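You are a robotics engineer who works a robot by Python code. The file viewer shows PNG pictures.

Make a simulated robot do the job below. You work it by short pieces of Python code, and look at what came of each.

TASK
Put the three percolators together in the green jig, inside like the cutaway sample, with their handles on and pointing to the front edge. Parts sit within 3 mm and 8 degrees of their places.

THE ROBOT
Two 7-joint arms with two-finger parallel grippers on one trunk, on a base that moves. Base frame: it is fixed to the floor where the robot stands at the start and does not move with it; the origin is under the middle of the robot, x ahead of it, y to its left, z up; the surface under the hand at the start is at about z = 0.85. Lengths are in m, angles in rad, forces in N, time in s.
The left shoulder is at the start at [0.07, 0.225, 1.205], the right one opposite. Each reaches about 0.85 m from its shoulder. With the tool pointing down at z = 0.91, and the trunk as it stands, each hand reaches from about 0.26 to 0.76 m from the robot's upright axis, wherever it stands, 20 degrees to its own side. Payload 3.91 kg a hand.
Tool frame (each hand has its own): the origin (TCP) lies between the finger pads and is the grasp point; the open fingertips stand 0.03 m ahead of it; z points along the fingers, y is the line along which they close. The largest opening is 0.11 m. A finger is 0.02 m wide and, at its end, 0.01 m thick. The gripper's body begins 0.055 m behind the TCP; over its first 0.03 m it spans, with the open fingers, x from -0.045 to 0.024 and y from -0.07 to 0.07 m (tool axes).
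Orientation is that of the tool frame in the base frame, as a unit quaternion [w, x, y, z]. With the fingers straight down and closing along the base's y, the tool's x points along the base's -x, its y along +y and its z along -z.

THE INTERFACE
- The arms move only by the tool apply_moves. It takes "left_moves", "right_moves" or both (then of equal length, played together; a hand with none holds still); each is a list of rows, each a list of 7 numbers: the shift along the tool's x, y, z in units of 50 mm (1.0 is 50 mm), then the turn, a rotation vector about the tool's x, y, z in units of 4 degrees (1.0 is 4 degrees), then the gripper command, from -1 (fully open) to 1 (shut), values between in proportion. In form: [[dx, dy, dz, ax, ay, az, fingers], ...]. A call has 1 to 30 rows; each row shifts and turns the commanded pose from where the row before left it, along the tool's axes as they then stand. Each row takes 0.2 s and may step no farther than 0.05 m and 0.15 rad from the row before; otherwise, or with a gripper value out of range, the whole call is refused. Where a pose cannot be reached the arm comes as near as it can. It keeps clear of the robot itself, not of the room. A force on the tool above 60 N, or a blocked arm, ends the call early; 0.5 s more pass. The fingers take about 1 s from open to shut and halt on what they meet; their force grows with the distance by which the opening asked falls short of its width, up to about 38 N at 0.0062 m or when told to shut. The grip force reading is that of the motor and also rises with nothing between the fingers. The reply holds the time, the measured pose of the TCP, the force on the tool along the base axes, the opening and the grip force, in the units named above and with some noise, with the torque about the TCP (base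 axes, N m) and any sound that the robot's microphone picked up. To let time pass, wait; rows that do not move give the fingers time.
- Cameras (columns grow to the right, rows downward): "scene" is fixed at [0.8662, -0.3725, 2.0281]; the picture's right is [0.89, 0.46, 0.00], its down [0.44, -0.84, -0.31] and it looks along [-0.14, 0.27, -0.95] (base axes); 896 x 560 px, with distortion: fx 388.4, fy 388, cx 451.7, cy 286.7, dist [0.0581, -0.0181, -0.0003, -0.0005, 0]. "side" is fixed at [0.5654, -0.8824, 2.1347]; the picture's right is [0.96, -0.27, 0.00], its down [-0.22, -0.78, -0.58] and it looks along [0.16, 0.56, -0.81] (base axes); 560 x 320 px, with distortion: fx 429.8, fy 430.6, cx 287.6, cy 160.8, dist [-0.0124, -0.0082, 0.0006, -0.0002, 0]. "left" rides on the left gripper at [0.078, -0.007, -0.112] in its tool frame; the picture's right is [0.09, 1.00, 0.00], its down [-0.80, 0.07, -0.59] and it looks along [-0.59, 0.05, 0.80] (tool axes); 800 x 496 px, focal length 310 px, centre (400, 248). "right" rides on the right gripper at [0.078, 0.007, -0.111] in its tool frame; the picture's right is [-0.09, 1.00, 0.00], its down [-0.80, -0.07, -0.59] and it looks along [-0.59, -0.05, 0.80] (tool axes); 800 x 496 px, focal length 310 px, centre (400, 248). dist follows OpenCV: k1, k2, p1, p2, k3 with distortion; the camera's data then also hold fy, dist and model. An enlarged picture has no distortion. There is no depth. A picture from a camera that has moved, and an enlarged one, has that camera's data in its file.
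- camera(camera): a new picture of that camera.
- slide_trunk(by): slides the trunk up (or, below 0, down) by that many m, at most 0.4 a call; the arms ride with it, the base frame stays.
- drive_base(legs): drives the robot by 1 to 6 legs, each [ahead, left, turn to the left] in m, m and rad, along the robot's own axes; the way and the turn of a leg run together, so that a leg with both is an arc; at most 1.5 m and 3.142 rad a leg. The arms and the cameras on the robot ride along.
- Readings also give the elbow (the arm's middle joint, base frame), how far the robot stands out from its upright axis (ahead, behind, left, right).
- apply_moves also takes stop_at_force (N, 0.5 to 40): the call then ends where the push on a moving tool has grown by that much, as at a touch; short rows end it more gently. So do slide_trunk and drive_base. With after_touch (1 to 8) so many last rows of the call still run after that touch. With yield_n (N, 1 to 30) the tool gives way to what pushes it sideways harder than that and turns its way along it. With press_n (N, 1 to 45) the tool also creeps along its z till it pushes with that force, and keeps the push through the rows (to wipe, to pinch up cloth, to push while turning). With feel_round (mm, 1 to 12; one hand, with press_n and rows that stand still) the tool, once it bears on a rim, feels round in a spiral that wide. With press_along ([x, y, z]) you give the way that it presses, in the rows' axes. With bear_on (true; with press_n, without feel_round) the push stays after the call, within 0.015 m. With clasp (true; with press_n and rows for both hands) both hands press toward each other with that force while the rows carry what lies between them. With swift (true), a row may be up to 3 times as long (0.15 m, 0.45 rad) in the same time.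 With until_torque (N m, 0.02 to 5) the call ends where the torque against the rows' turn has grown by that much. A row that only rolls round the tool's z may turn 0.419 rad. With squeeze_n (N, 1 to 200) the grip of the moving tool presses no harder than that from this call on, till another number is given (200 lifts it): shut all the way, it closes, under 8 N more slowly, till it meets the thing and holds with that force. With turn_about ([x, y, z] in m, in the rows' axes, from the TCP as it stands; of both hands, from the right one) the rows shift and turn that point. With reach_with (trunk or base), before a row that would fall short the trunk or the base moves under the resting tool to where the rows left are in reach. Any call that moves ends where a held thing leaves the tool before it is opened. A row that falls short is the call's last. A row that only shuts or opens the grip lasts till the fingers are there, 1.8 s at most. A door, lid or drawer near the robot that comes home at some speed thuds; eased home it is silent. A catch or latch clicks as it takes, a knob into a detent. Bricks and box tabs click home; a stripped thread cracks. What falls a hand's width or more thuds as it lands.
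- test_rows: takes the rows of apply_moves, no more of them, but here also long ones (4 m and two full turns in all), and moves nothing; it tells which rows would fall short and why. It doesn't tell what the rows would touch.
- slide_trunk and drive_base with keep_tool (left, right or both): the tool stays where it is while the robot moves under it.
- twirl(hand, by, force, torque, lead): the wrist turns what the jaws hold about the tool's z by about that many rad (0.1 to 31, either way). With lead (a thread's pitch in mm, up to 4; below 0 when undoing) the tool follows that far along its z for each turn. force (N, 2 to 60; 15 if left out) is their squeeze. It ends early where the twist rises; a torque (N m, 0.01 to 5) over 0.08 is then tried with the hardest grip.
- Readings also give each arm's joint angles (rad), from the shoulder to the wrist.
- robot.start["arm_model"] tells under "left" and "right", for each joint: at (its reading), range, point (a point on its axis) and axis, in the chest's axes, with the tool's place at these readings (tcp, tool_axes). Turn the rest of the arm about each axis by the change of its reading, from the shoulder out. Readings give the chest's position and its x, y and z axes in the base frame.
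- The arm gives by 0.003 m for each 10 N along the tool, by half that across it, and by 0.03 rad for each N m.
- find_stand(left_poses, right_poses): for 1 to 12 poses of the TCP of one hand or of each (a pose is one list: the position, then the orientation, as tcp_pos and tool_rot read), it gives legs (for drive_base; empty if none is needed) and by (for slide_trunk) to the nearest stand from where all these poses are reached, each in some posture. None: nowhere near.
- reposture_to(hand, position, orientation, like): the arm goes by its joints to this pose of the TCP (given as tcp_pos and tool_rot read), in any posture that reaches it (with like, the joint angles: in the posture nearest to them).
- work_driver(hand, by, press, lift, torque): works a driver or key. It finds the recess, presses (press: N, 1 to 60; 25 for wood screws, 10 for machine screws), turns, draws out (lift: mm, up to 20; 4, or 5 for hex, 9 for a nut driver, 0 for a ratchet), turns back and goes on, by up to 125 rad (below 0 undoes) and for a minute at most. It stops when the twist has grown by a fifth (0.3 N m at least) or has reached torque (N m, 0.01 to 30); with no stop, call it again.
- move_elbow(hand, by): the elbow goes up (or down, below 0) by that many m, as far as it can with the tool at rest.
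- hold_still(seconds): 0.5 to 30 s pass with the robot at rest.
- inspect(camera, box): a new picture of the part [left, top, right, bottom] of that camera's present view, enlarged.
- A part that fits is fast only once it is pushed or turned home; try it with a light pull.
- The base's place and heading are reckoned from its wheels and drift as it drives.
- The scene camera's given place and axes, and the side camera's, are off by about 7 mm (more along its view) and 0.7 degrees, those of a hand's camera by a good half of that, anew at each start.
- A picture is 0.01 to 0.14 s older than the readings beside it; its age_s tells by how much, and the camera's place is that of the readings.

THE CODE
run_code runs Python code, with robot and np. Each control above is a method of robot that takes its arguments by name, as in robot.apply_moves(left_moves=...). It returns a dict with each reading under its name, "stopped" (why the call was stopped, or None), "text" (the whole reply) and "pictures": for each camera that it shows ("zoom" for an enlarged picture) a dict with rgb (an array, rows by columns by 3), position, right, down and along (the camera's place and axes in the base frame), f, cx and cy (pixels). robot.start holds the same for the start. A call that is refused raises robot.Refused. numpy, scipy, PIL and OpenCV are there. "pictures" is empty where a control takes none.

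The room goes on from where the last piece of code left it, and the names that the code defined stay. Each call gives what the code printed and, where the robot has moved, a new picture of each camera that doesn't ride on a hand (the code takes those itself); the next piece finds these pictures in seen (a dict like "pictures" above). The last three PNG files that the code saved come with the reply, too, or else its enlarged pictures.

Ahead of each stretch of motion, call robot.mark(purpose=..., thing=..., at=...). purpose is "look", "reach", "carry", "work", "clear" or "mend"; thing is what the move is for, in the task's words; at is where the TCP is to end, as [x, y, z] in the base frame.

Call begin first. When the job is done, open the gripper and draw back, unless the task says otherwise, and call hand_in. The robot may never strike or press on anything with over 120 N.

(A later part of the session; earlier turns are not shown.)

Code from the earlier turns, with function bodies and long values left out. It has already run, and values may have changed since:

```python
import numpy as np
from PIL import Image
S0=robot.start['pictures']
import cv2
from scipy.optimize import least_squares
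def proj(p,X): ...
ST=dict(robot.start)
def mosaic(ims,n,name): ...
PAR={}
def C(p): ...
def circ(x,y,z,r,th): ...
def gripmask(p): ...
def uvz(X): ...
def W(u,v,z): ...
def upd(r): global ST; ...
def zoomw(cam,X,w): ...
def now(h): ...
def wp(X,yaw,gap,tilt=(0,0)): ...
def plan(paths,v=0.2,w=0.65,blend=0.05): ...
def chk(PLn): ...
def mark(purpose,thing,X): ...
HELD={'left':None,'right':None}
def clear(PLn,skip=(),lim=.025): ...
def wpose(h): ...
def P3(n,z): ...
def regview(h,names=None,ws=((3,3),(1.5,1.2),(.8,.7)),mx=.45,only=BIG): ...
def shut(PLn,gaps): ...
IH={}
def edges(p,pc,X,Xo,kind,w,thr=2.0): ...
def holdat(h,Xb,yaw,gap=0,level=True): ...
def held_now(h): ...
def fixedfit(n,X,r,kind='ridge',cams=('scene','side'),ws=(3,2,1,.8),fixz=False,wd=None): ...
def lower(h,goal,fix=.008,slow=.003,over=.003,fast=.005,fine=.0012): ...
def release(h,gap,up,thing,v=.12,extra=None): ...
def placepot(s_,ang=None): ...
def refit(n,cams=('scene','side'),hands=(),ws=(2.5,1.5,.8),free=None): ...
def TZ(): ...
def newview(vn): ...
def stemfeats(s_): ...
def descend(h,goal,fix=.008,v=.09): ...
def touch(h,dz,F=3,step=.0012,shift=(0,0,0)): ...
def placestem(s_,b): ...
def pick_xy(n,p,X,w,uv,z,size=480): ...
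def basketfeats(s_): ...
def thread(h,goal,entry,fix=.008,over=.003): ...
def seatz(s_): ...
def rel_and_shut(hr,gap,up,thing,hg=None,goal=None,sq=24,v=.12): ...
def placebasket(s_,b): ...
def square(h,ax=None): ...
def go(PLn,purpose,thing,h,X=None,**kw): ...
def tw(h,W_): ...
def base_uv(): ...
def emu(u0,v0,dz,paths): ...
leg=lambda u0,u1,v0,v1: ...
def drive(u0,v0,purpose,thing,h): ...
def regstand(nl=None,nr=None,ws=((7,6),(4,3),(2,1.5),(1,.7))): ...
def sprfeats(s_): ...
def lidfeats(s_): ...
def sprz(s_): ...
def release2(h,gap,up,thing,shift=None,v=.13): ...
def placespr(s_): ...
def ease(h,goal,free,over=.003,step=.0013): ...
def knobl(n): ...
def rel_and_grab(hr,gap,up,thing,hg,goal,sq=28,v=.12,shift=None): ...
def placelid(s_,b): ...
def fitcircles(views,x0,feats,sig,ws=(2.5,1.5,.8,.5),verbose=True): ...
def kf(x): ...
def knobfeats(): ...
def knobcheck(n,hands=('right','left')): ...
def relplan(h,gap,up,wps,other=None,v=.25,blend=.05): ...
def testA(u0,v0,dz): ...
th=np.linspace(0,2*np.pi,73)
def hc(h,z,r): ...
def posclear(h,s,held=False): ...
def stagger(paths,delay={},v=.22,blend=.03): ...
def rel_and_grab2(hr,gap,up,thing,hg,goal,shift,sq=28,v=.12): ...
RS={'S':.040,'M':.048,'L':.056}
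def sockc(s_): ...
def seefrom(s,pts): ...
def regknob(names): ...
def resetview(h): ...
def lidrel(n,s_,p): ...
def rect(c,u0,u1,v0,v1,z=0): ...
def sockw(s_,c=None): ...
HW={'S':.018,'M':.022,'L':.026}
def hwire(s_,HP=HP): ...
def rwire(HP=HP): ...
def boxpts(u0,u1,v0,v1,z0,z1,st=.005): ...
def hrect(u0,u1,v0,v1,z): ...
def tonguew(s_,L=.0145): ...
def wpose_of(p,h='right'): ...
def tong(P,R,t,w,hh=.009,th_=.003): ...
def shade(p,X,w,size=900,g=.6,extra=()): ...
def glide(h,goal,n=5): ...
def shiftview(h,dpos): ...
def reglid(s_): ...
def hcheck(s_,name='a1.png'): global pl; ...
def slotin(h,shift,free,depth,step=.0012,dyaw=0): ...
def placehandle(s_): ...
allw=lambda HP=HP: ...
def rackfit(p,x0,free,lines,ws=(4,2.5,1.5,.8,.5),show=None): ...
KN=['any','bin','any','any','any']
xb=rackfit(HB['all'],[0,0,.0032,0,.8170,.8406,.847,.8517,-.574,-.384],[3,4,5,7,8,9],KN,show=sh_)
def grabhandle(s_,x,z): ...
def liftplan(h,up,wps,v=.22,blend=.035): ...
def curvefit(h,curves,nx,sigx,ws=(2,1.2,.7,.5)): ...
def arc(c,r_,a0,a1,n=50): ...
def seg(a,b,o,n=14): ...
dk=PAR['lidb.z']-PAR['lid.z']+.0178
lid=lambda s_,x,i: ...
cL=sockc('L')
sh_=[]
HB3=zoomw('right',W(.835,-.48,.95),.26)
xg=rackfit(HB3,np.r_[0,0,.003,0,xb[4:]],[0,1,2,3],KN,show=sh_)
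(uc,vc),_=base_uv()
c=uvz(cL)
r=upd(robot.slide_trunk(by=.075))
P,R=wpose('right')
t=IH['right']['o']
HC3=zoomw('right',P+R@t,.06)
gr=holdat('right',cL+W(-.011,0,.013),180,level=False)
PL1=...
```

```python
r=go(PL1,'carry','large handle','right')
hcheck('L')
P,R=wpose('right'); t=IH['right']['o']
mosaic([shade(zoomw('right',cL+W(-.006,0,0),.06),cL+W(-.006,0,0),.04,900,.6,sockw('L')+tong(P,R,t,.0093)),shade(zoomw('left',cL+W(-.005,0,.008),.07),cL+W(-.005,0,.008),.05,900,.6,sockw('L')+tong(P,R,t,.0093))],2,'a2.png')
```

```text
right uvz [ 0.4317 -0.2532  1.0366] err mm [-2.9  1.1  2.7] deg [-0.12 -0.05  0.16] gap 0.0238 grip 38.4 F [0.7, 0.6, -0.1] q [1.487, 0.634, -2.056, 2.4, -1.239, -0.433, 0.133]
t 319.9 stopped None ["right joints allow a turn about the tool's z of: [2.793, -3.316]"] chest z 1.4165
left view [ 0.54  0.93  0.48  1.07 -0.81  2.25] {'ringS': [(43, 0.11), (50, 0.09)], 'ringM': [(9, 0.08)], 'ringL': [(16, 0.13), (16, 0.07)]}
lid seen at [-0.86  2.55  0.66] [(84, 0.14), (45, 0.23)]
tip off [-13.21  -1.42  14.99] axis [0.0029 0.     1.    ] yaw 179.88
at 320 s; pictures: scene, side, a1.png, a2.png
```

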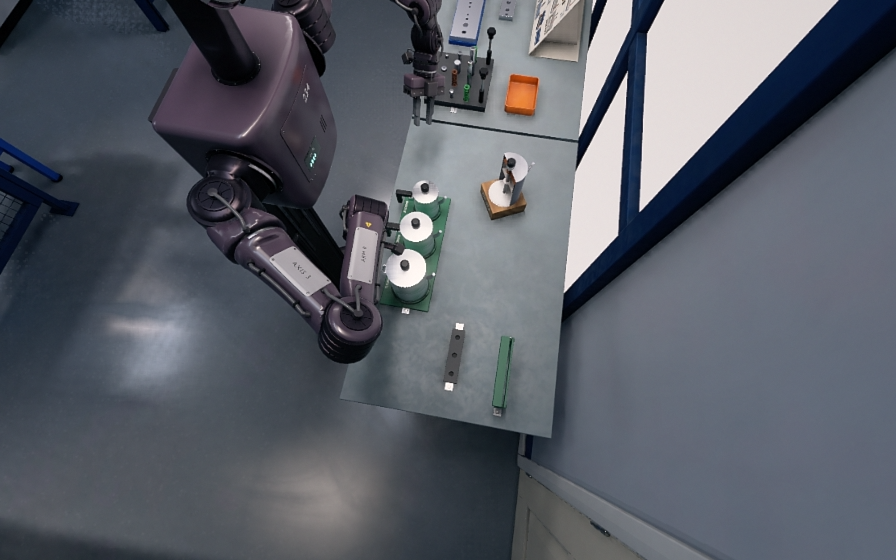

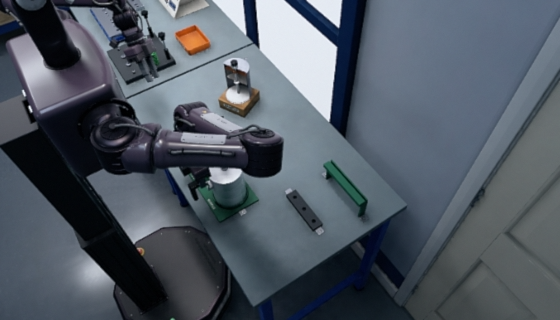

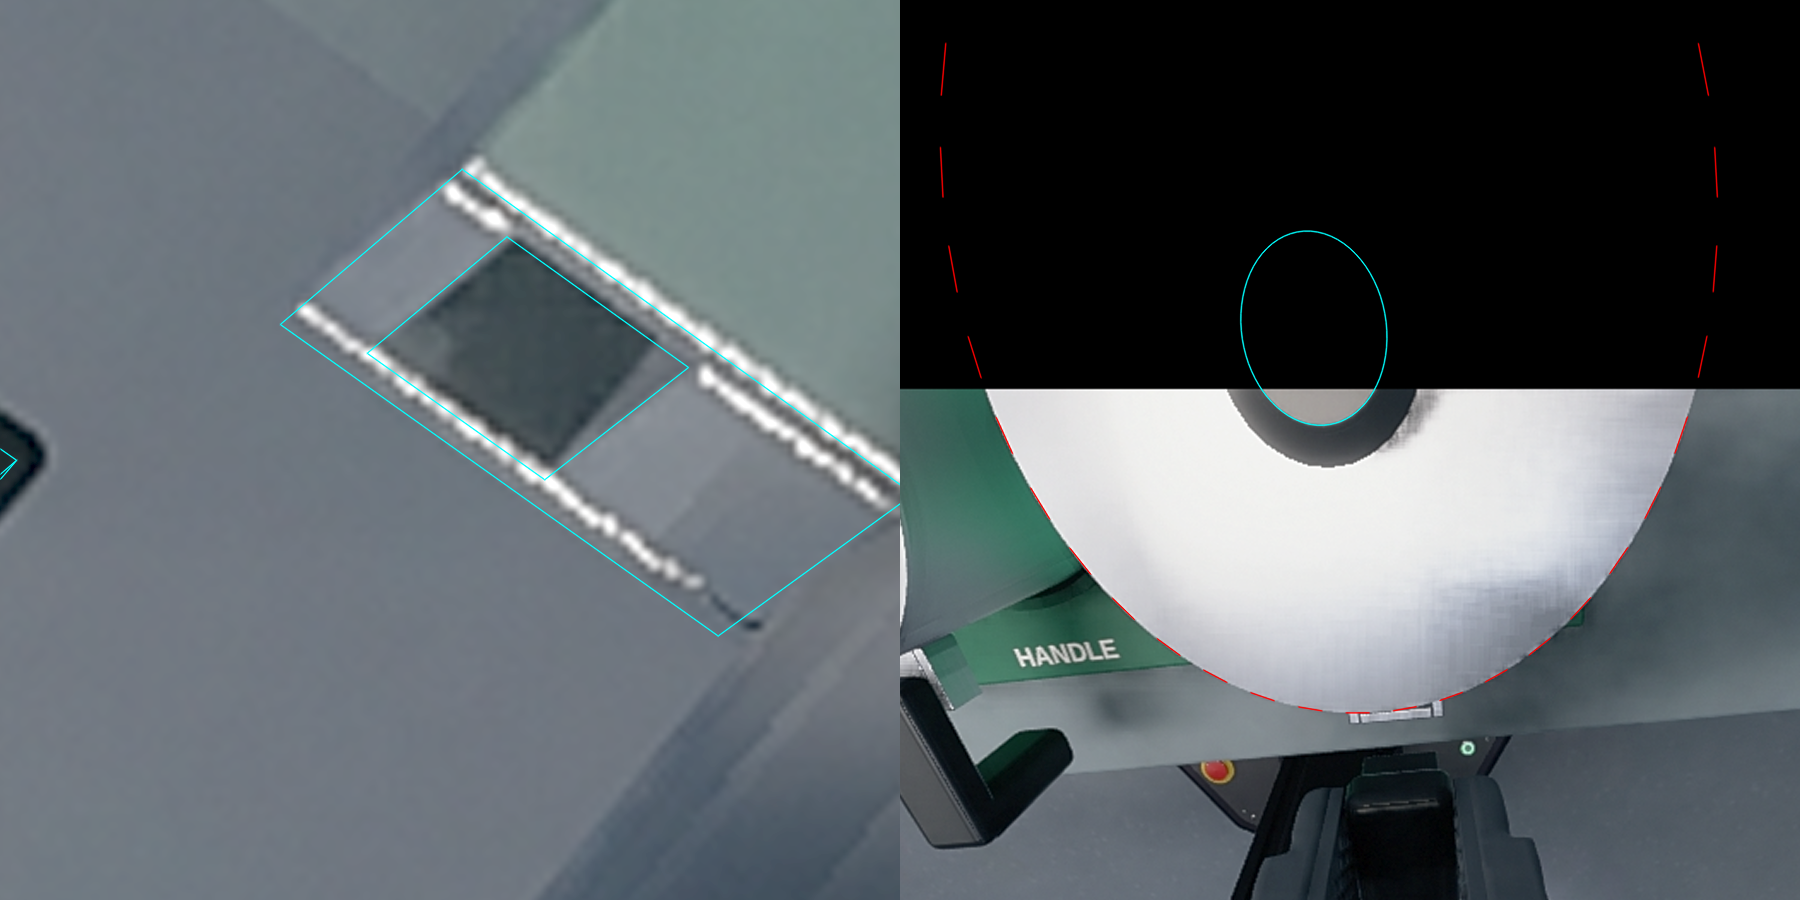

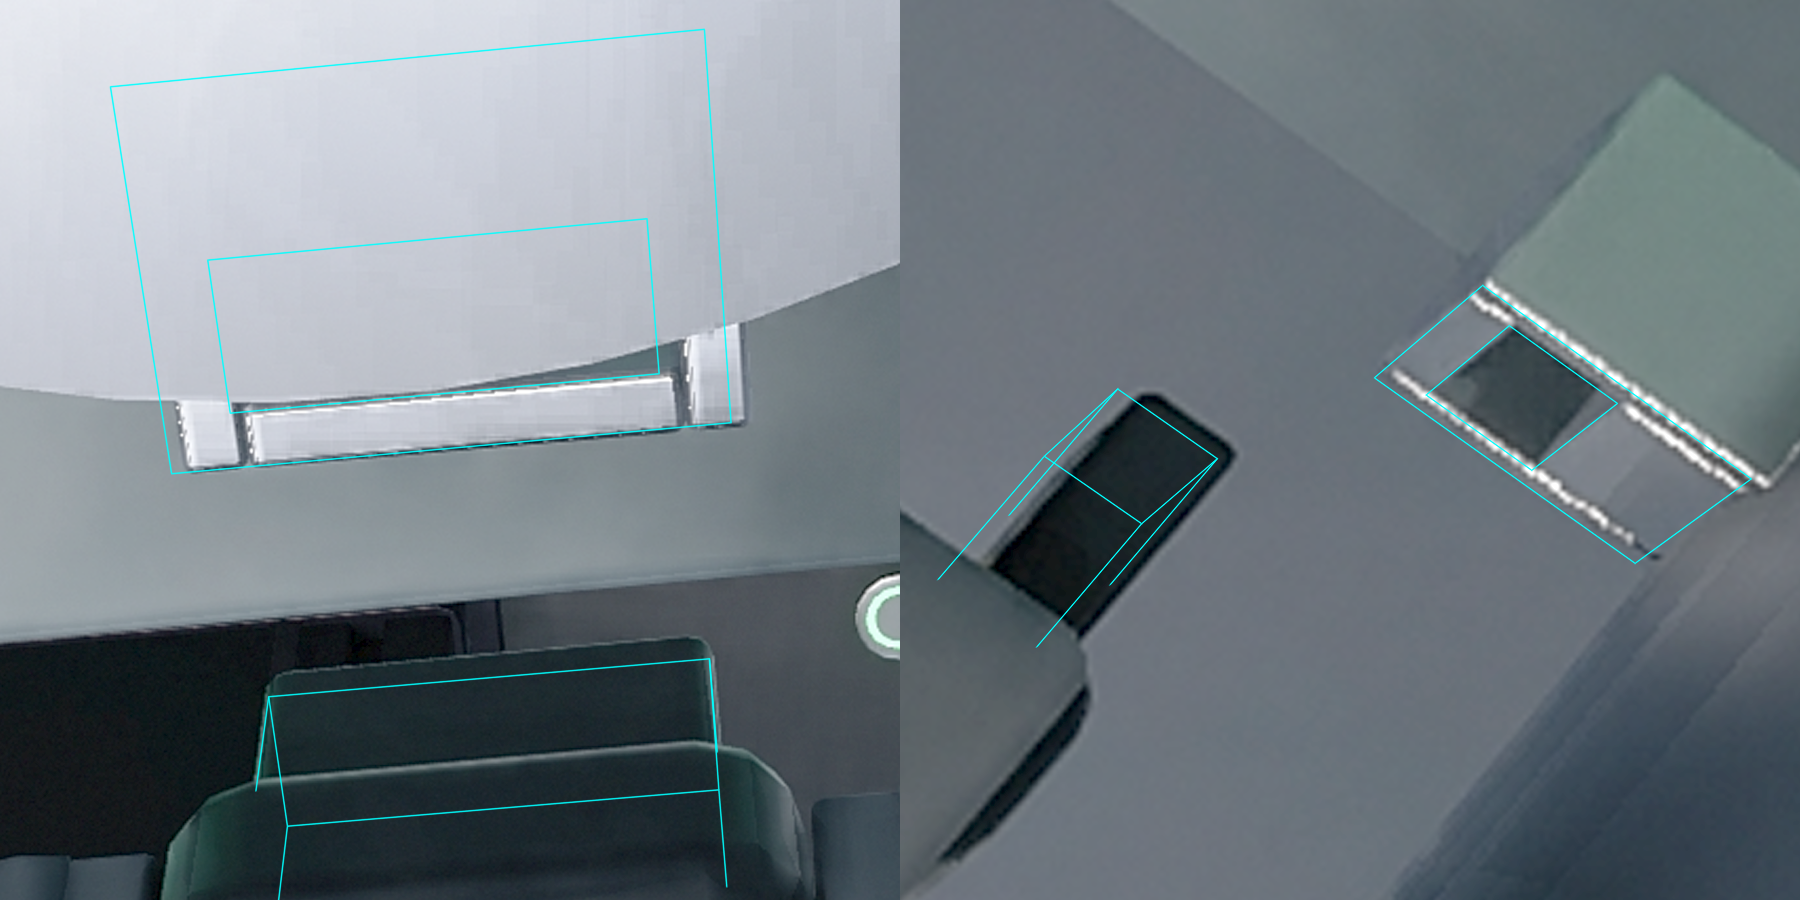

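```python
d=W(0,-.0006,0); PAR['PL.x']+=d[0]; PAR['PL.y']+=d[1]; cL=sockc('L')
IH['right']['o']=np.array([.0068,-.0001,.0447])
gr=holdat('right',cL+W(-.0002,0,.0035),180.1)
r=go(glide('right',gr),'carry','large handle','right')
hcheck('L')
```

```text
right uvz [ 0.4461 -0.2525  1.0265] err mm [1.3 2.4 1.8] deg [-0.2   0.03  0.15] gap 0.0238 grip 38.2 F [-0.8, 0.2, -0.6] q [1.471, 0.644, -2.063, 2.339, -1.208, -0.433, 0.058]
t 321.1 stopped None ["right joints allow a turn about the tool's z of: [2.967, -3.142]"] chest z 1.4165
left view [ 0.53  0.96  0.37  1.06 -0.71  2.32] {'ringS': [(42, 0.09), (50, 0.07)], 'ringM': [(8, 0.1)], 'ringL': [(16, 0.1), (16, 0.08)]}
lid seen at [-0.43  3.37  1.61] [(81, 0.15), (156, 0.44)]
tip off [ 1.44 -0.97  3.71] axis [ 0.0023 -0.0013  1.    ] yaw 179.9
at 321 s; pictures: scene, side, a1.png
```

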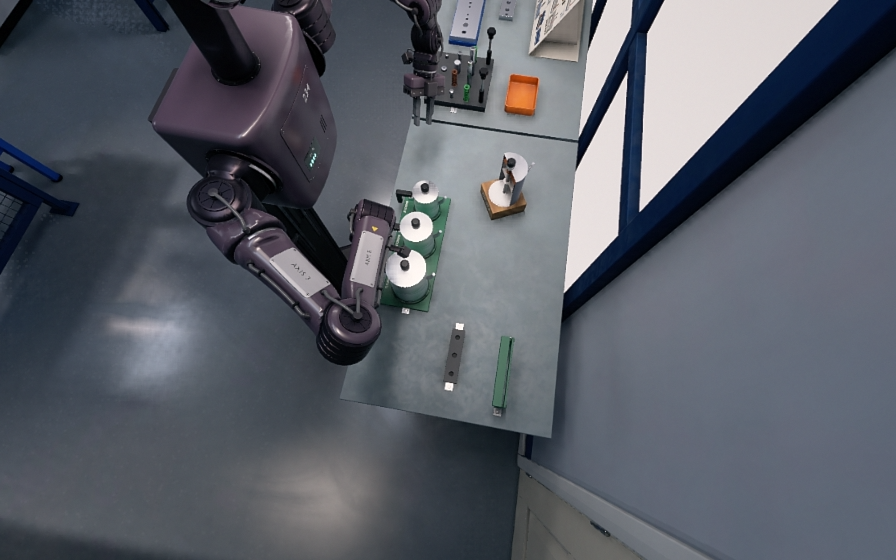

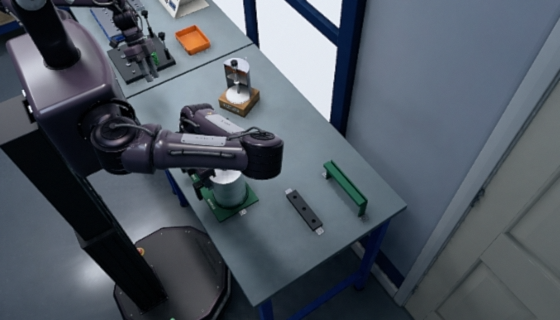

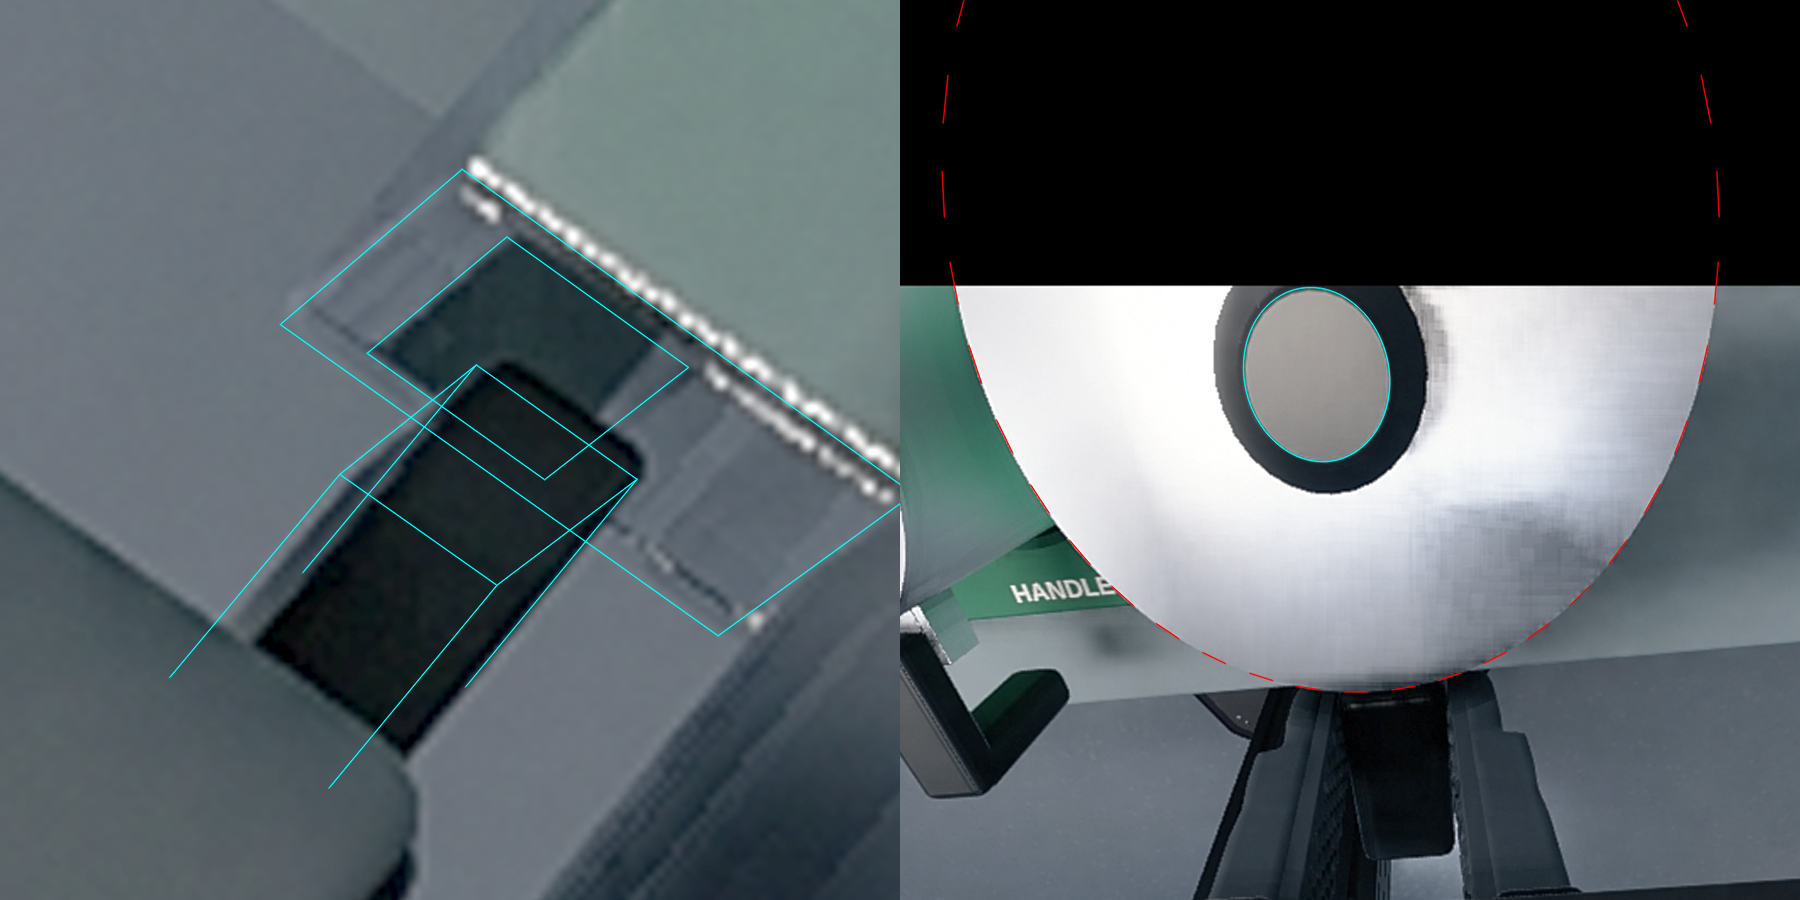

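```python
g=now('right'); g[:3]+=W(-.0014,.001,-.0016)
S_=np.array([now('right')+(g-now('right'))*t for t in(.5,1,1)]); S_[:,6]=0
r=go({'right':S_},'carry','large handle','right')
hcheck('L')
```

```text
right uvz [ 0.4445 -0.252   1.0238] err mm [-0.6  2.9  0.4] deg [ 0.    0.02 -0.06] gap 0.0238 grip 38.0 F [-0.3, 0.0, -0.9] q [1.464, 0.637, -2.066, 2.337, -1.206, -0.442, 0.063]
t 321.8 stopped None ["right joints allow a turn about the tool's z of: [2.967, -3.142]"] chest z 1.4165
left view [ 0.5   1.    0.41  1.12 -0.77  2.22] {'ringS': [(42, 0.1), (50, 0.12)], 'ringM': [(8, 0.06)], 'ringL': [(16, 0.08), (16, 0.07)]}
lid seen at [-0.35  2.68  1.17] [(78, 0.13), (134, 0.47)]
tip off [-0.17  0.29  1.37] axis [ 0.0012 -0.0014  1.    ] yaw 179.9
at 322 s; pictures: scene, side, a1.png
```

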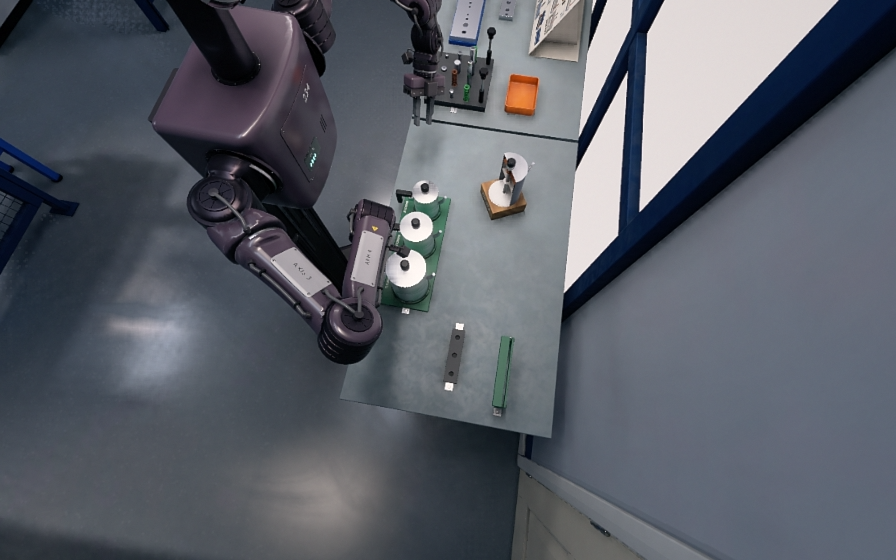

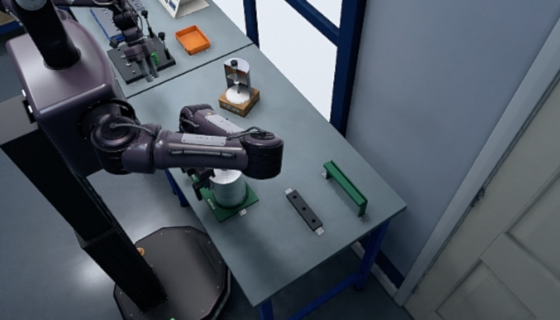

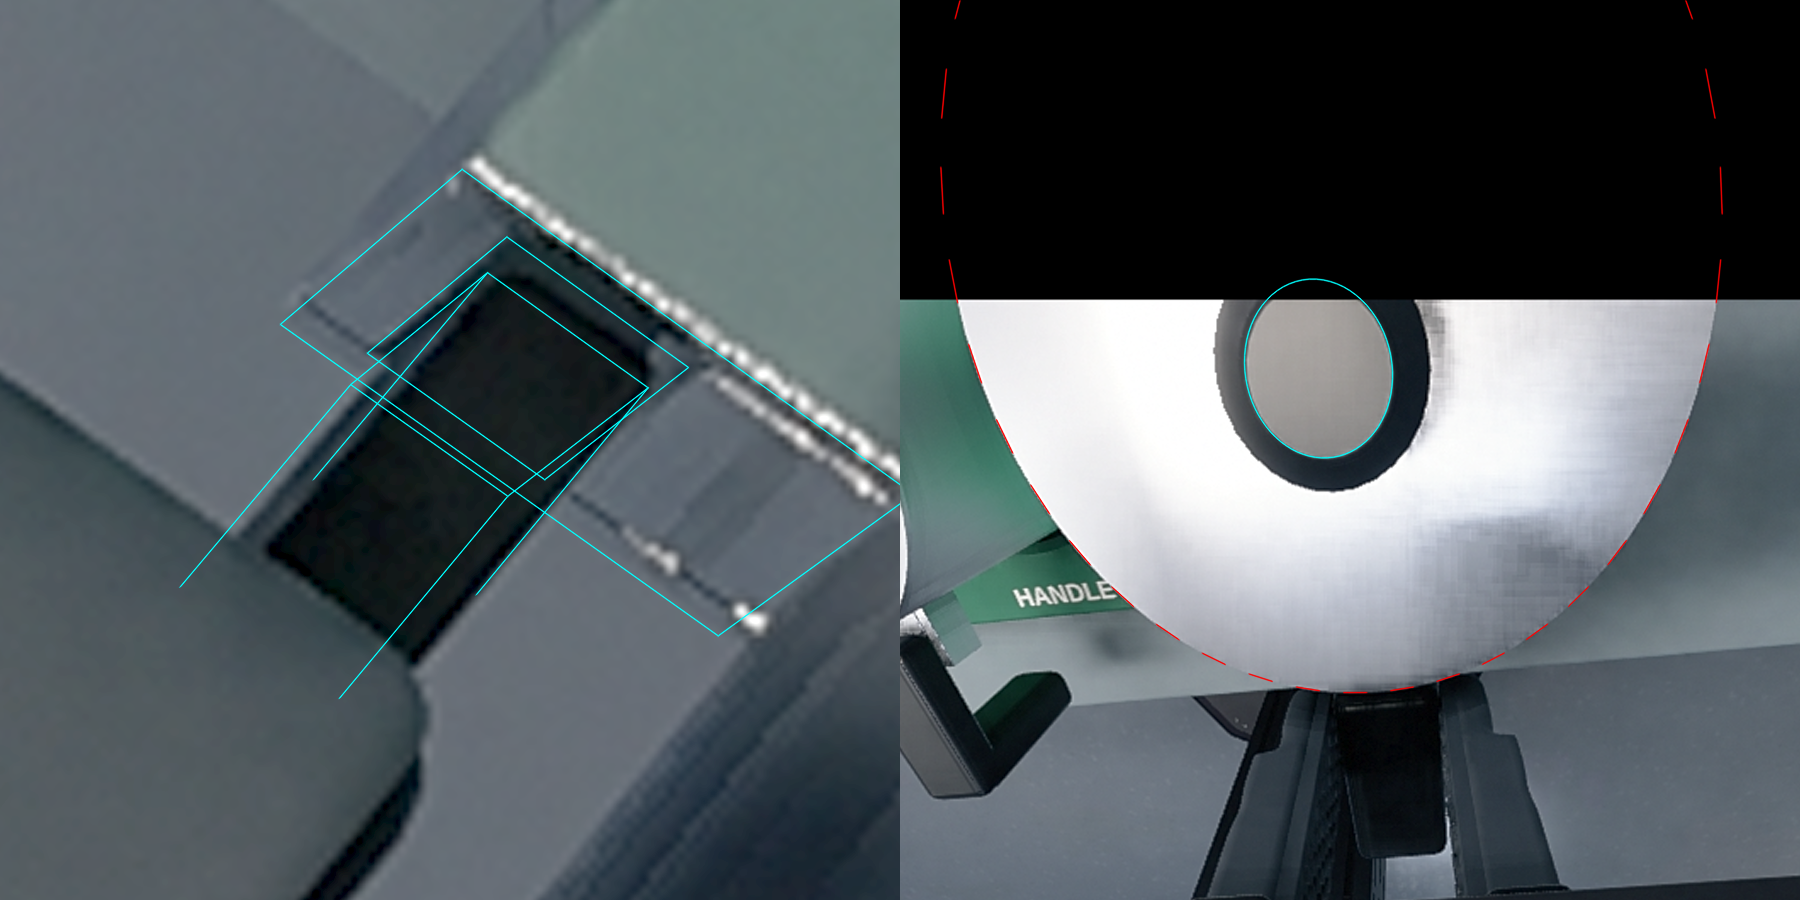

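```python
PL1=slotin('right',W(.0001,-.0002,0),.002,.020,step=.0013); print(len(PL1['right']))
r=go(PL1,'work','large handle','right',X=now('right')-np.r_[0,0,.0143,0,0,0,0],stop_at_force=15)
hcheck('L')
linesL=[np.array([cL+W(u,.012,z) for u in(-.05,.005)]) for z in(0,.012)]
mosaic([shade(zoomw('left',cL+W(-.015,0,-.003),.085),cL+W(-.015,0,-.003),.07,900,.45,linesL)],1,'a2.png')
```

```text
19
right uvz [ 0.4453 -0.2528  1.0085] err mm [0.3 2.1 8.1] deg [ 0.13 -0.18  0.15] gap 0.0238 grip 37.9 F [1.3, 0.5, 1.1] q [1.429, 0.634, -2.082, 2.299, -1.176, -0.469, 0.021]
t 325.9 stopped stopped in row 18 (right hand): the force on the tool changed by as much as was asked; the commanded pose now lies on the row's line, as far along as the tool got ["right joints allow a turn about the tool's z of: [2.967, -3.142]", 'heard: snap', "stopped in row 18 (right hand): the force on the tool changed by as much as was asked; the commanded pose now lies on the row's line, as far along as the tool got"] chest z 1.4164
left view [ 0.43  0.98  0.32  1.09 -0.63  2.21] {'ringS': [(43, 0.07), (50, 0.09)], 'ringM': [(10, 0.15)], 'ringL': [(15, 0.1), (16, 0.04)]}
lid seen at [0.12 2.12 0.19] [(70, 0.12), (133, 0.38)]
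tip off [ -0.06  -0.05 -12.92] axis [0.0046 0.0009 1.    ] yaw 180.03
at 326 s; pictures: scene, side, a1.png, a2.png
```

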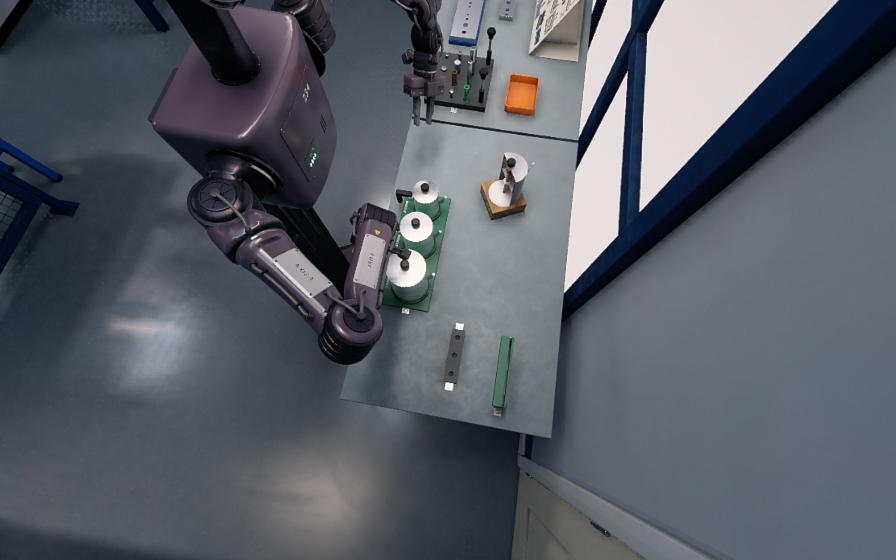

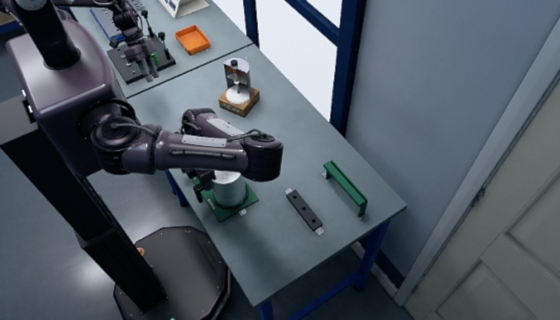

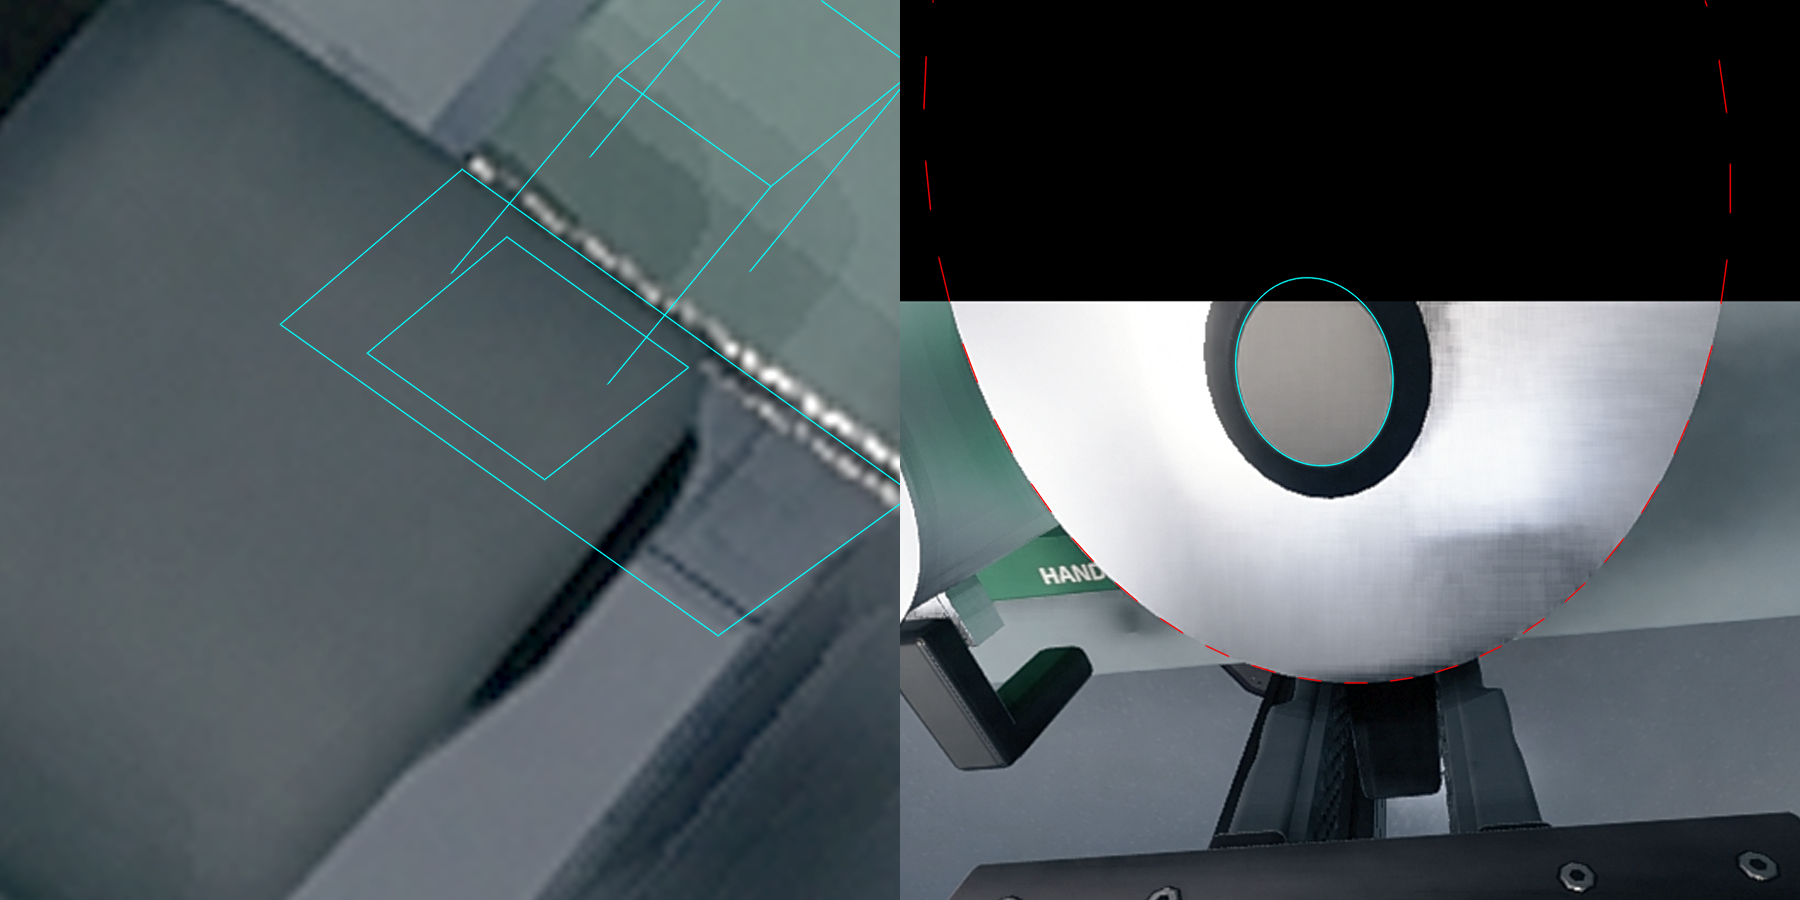

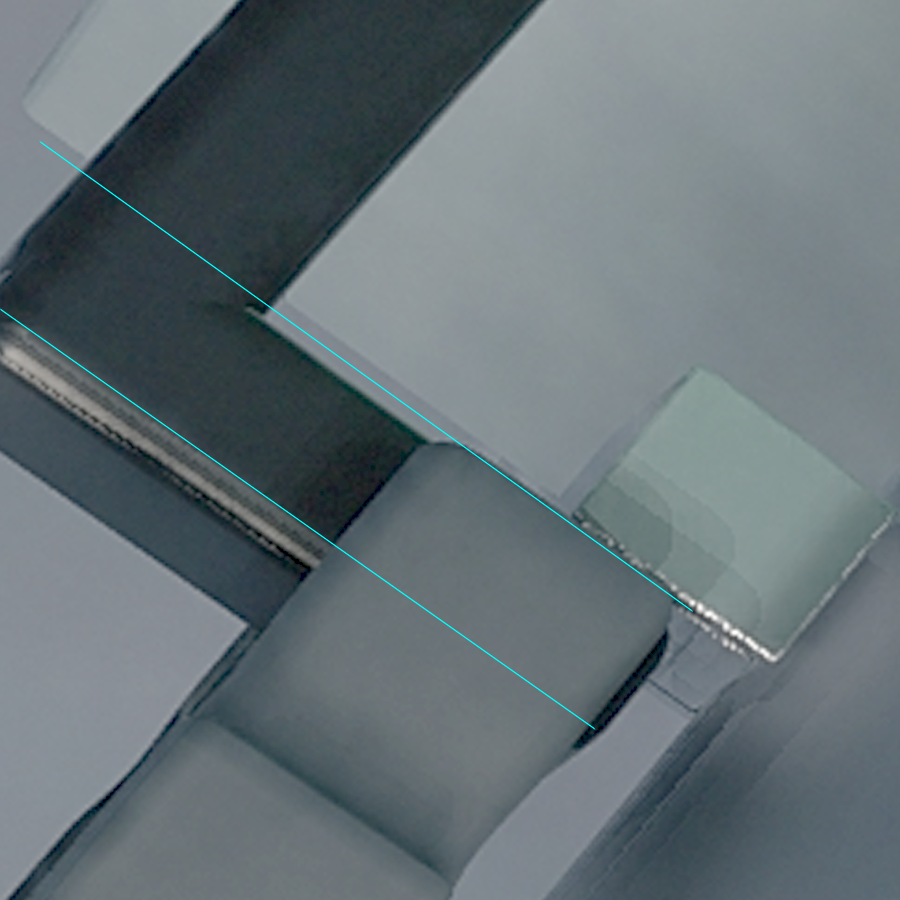

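```python
placehandle('L'); Hk=HELD['right']; HELD['right']=None
PL1=relplan('right',.044,.08,[wp(W(.50,-.235,1.15),180,.07),wp(W(.575,-.2,1.185),180,.09)],v=.2,blend=.025)
clear(PL1,lim=.03); chk(PL1)
print([tuple(float(t) for t in uvz(s[:3]).round(3))+(round(float(s[6]),3),) for s in PL1['right']])
```

```text
right near: {'hand-PL': '3mm@0', 'hand-DL': '6mm@0', 'hand-HL': '-2mm@0'}
hand-hand 0.346
{'right': 10} every row is in reach
[(0.445, -0.255, 1.008, 0.044), (0.445, -0.255, 1.018, 0.044), (0.445, -0.255, 1.047, 0.044), (0.449, -0.254, 1.085, 0.046), (0.47, -0.246, 1.116, 0.056), (0.496, -0.236, 1.144, 0.067), (0.527, -0.223, 1.162, 0.077), (0.553, -0.21, 1.175, 0.084), (0.57, -0.203, 1.182, 0.089), (0.575, -0.2, 1.185, 0.09)]
at 326 s; pictures: scene, side
```

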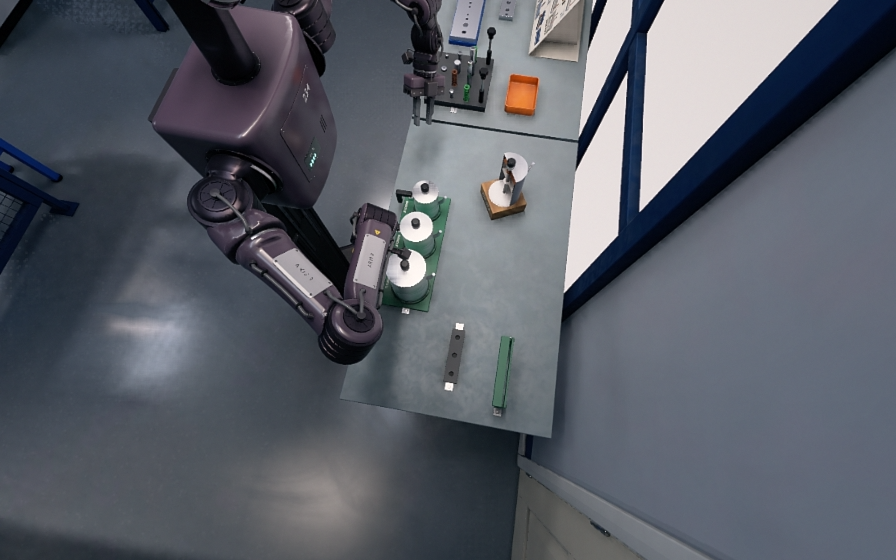

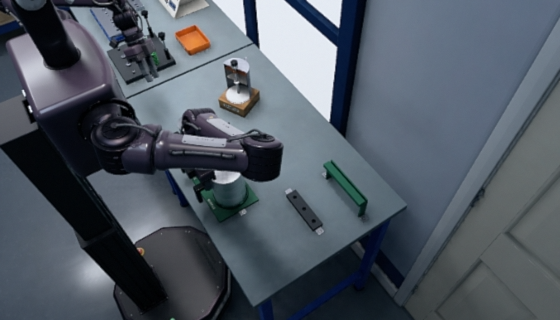

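```python
r=go(PL1,'clear','large handle','right')
a=robot.camera(camera='right')['pictures']['right']; b_=robot.camera(camera='left')['pictures']['left']
Image.fromarray(np.hstack([b_['rgb'],a['rgb']])).save('a2.png')
Xj=W(.49,-.115,.96)
p=zoomw('side',Xj,.55); q=zoomw('scene',Xj,.6); l=zoomw('left',W(.44,-.08,.96),.3)
Image.fromarray(np.vstack([np.hstack([cv2.resize(p['rgb'],(896,512)),cv2.resize(q['rgb'],(819,512))]),np.hstack([cv2.resize(l['rgb'],(826,512)),np.zeros((512,889,3),np.uint8)])])).save('a1.png')
```

```text
right uvz [ 0.5724 -0.1974  1.1873] err mm [-2.6  2.6  2.3] deg [ 0.09  0.2  -0.44] gap 0.093 grip 0.1 F [-0.4, 0.0, -0.7] q [2.011, 0.475, -1.915, 2.126, -1.251, 0.251, 0.049]
t 329.1 stopped None ["right joints allow a turn about the tool's z of: [2.967, -3.142]"] chest z 1.4197
at 329 s; pictures: scene, side, a2.png, a1.png
```

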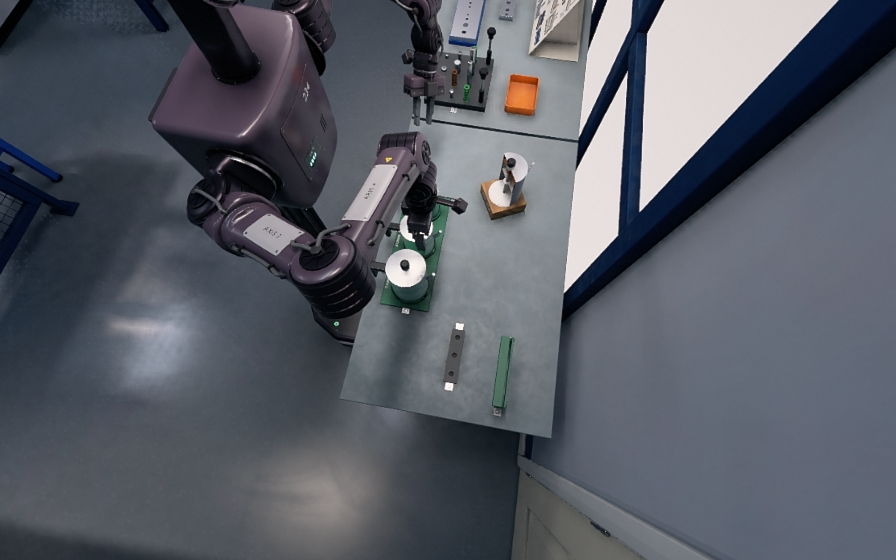

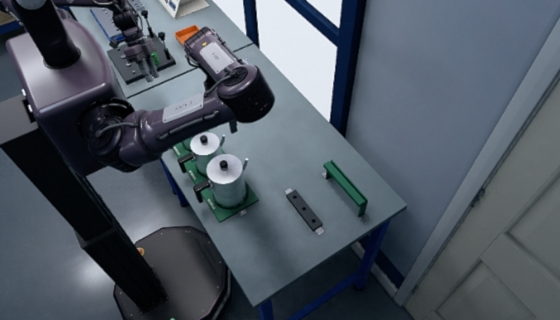

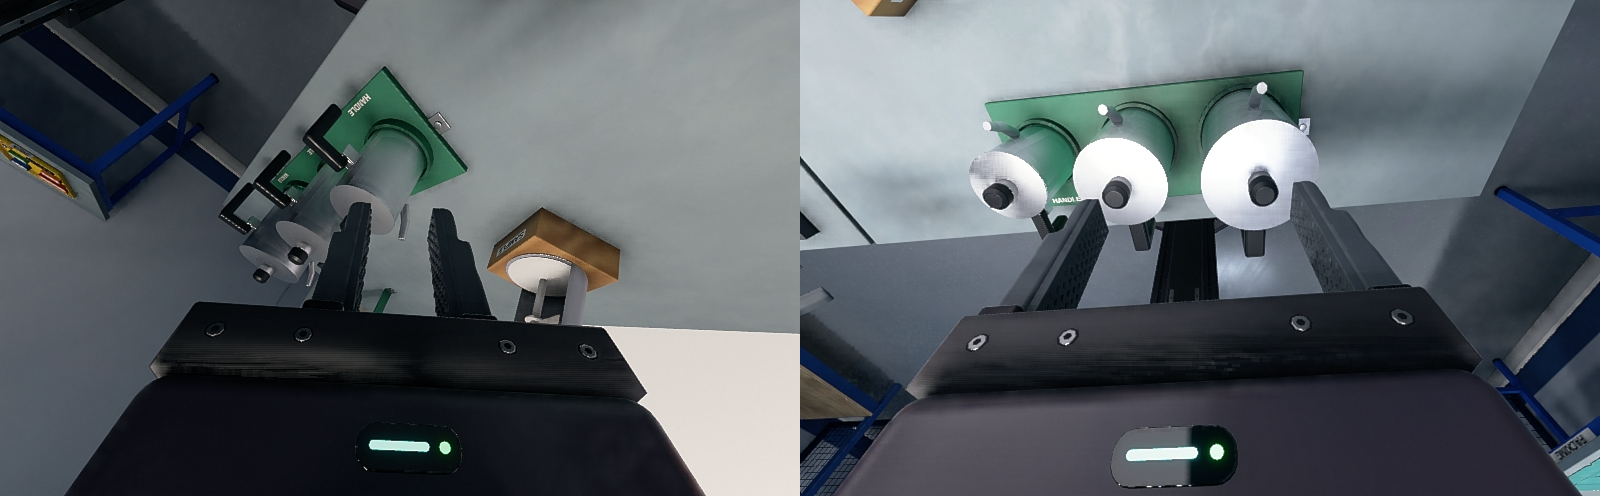

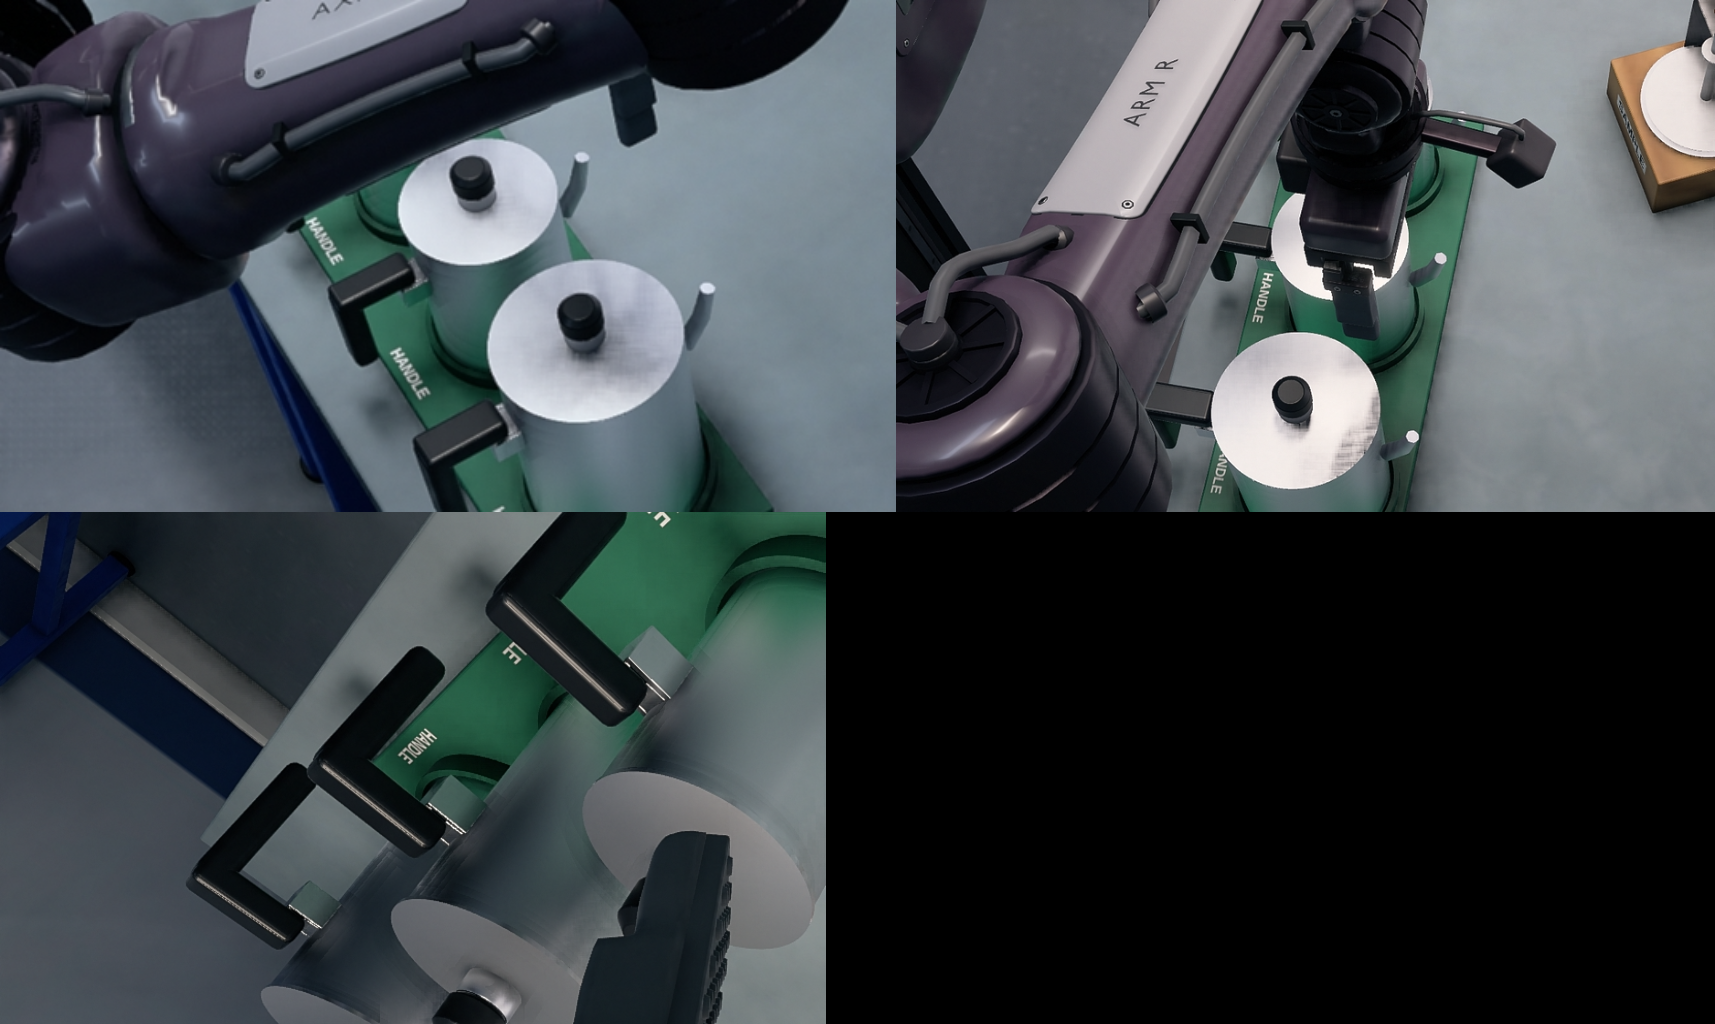

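```python
D2=regview('right',['ringS','ringM','ringL'],ws=((4,3),(2,1.5),(1,.8),(.6,.7))); regview('left',['ringS','ringM','ringL'])
ims=[]
for s_ in 'SML':
    n='D'+s_; c0=P3('ring'+s_,PAR[f'P{s_}.rim.z']+.001); p=zoomw('right',c0+W(0,0,-.03),.26); pc=C(p); m=gripmask(p); x=c0.copy(); T=np.linspace(0,2*np.pi,150,endpoint=False)
    F=[(0,PAR[f'lid{s_}.disc.r'],'bin'),(dk,.00845,'bin')]
    for w_ in(3,2,1,.6):
        E=[]
        for z,r_,k in F:
            X=circ(x[0],x[1],x[2]+z,r_,T); dd=(x-pc['position'])@pc['along']; e,n_,ok=edges(p,pc,X,circ(x[0],x[1],x[2]+z,r_*1.05,T),k,max(1.5,min(w_,r_*300)/1000/dd*p['f']),1.0)
            u=np.clip(np.round(proj(pc,X)).astype(int),0,[m.shape[1]-1,m.shape[0]-1]); ok&=~m[u[:,1],u[:,0]]; E.append((T[ok],e[ok],n_[ok]))
        def f(x):
            rr=[((np.atleast_2d(proj(pc,circ(x[0],x[1],x[2]+z,r_,t)))-e)*n_).sum(1) if len(t) else np.zeros(0) for (z,r_,k),(t,e,n_) in zip(F,E)]; s=max(.6,w_)
            return np.r_[np.concatenate([wt*np.sign(q)*s*np.sqrt(np.log1p((q/s)**2))*np.sqrt(min(1,24/max(len(q),1))) for q,wt in zip(rr,(1,.35))]),(x-c0)/np.array([.004,.004,.0005])]
        x=least_squares(f,x,x_scale=1e-3).x
    print(s_,'lid off ring axis mm',(uvz(x-c0)*1e3).round(1))
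    cs=P3('ring'+s_,PAR[f'P{s_}.rim.z']-.034+.014)+W(-(RS[s_]+.0111),0,0); w=HW[s_]/2
    ims.append(shade(p,c0+W(-.01,0,-.03),.2,600,.7,[circ(*x,F[0][1],th),circ(*(x+[0,0,dk]),.00845,th),circ(*P3('ring'+s_,PAR['floor.z']+.004),RS[s_],th),rect(cs,-.047,.005,-w,w)]))
mosaic(ims,3,'a1.png')
s0=S0['scene']['rgb'].astype(float); s1=robot.camera(camera='scene')['pictures']['scene']['rgb'].astype(float)
Image.fromarray(cv2.resize(np.hstack([s0[0:450,330:630],s1[0:450,330:630]]).astype(np.uint8),None,fx=2,fy=2,interpolation=cv2.INTER_CUBIC)).save('a2.png')
```

```text
right view [ 1.28 -1.04  0.7   0.5  -0.4   2.57] {'ringS': [(27, 0.08), (36, 0.09)], 'ringM': [(35, 0.08), (40, 0.14)], 'ringL': [(31, 0.26), (36, 0.11)]}
left view [ 0.47  0.99  0.27  1.04 -0.65  2.37] {'ringS': [(44, 0.12), (50, 0.09)], 'ringM': [(8, 0.04)], 'ringL': [(13, 0.09), (16, 0.09)]}
S lid off ring axis mm [-1.6  2.6 -0.5]
M lid off ring axis mm [-1.8 -1.1 -0.2]
L lid off ring axis mm [-1.1  1.6 -0. ]
at 329 s; pictures: a1.png, a2.png
```

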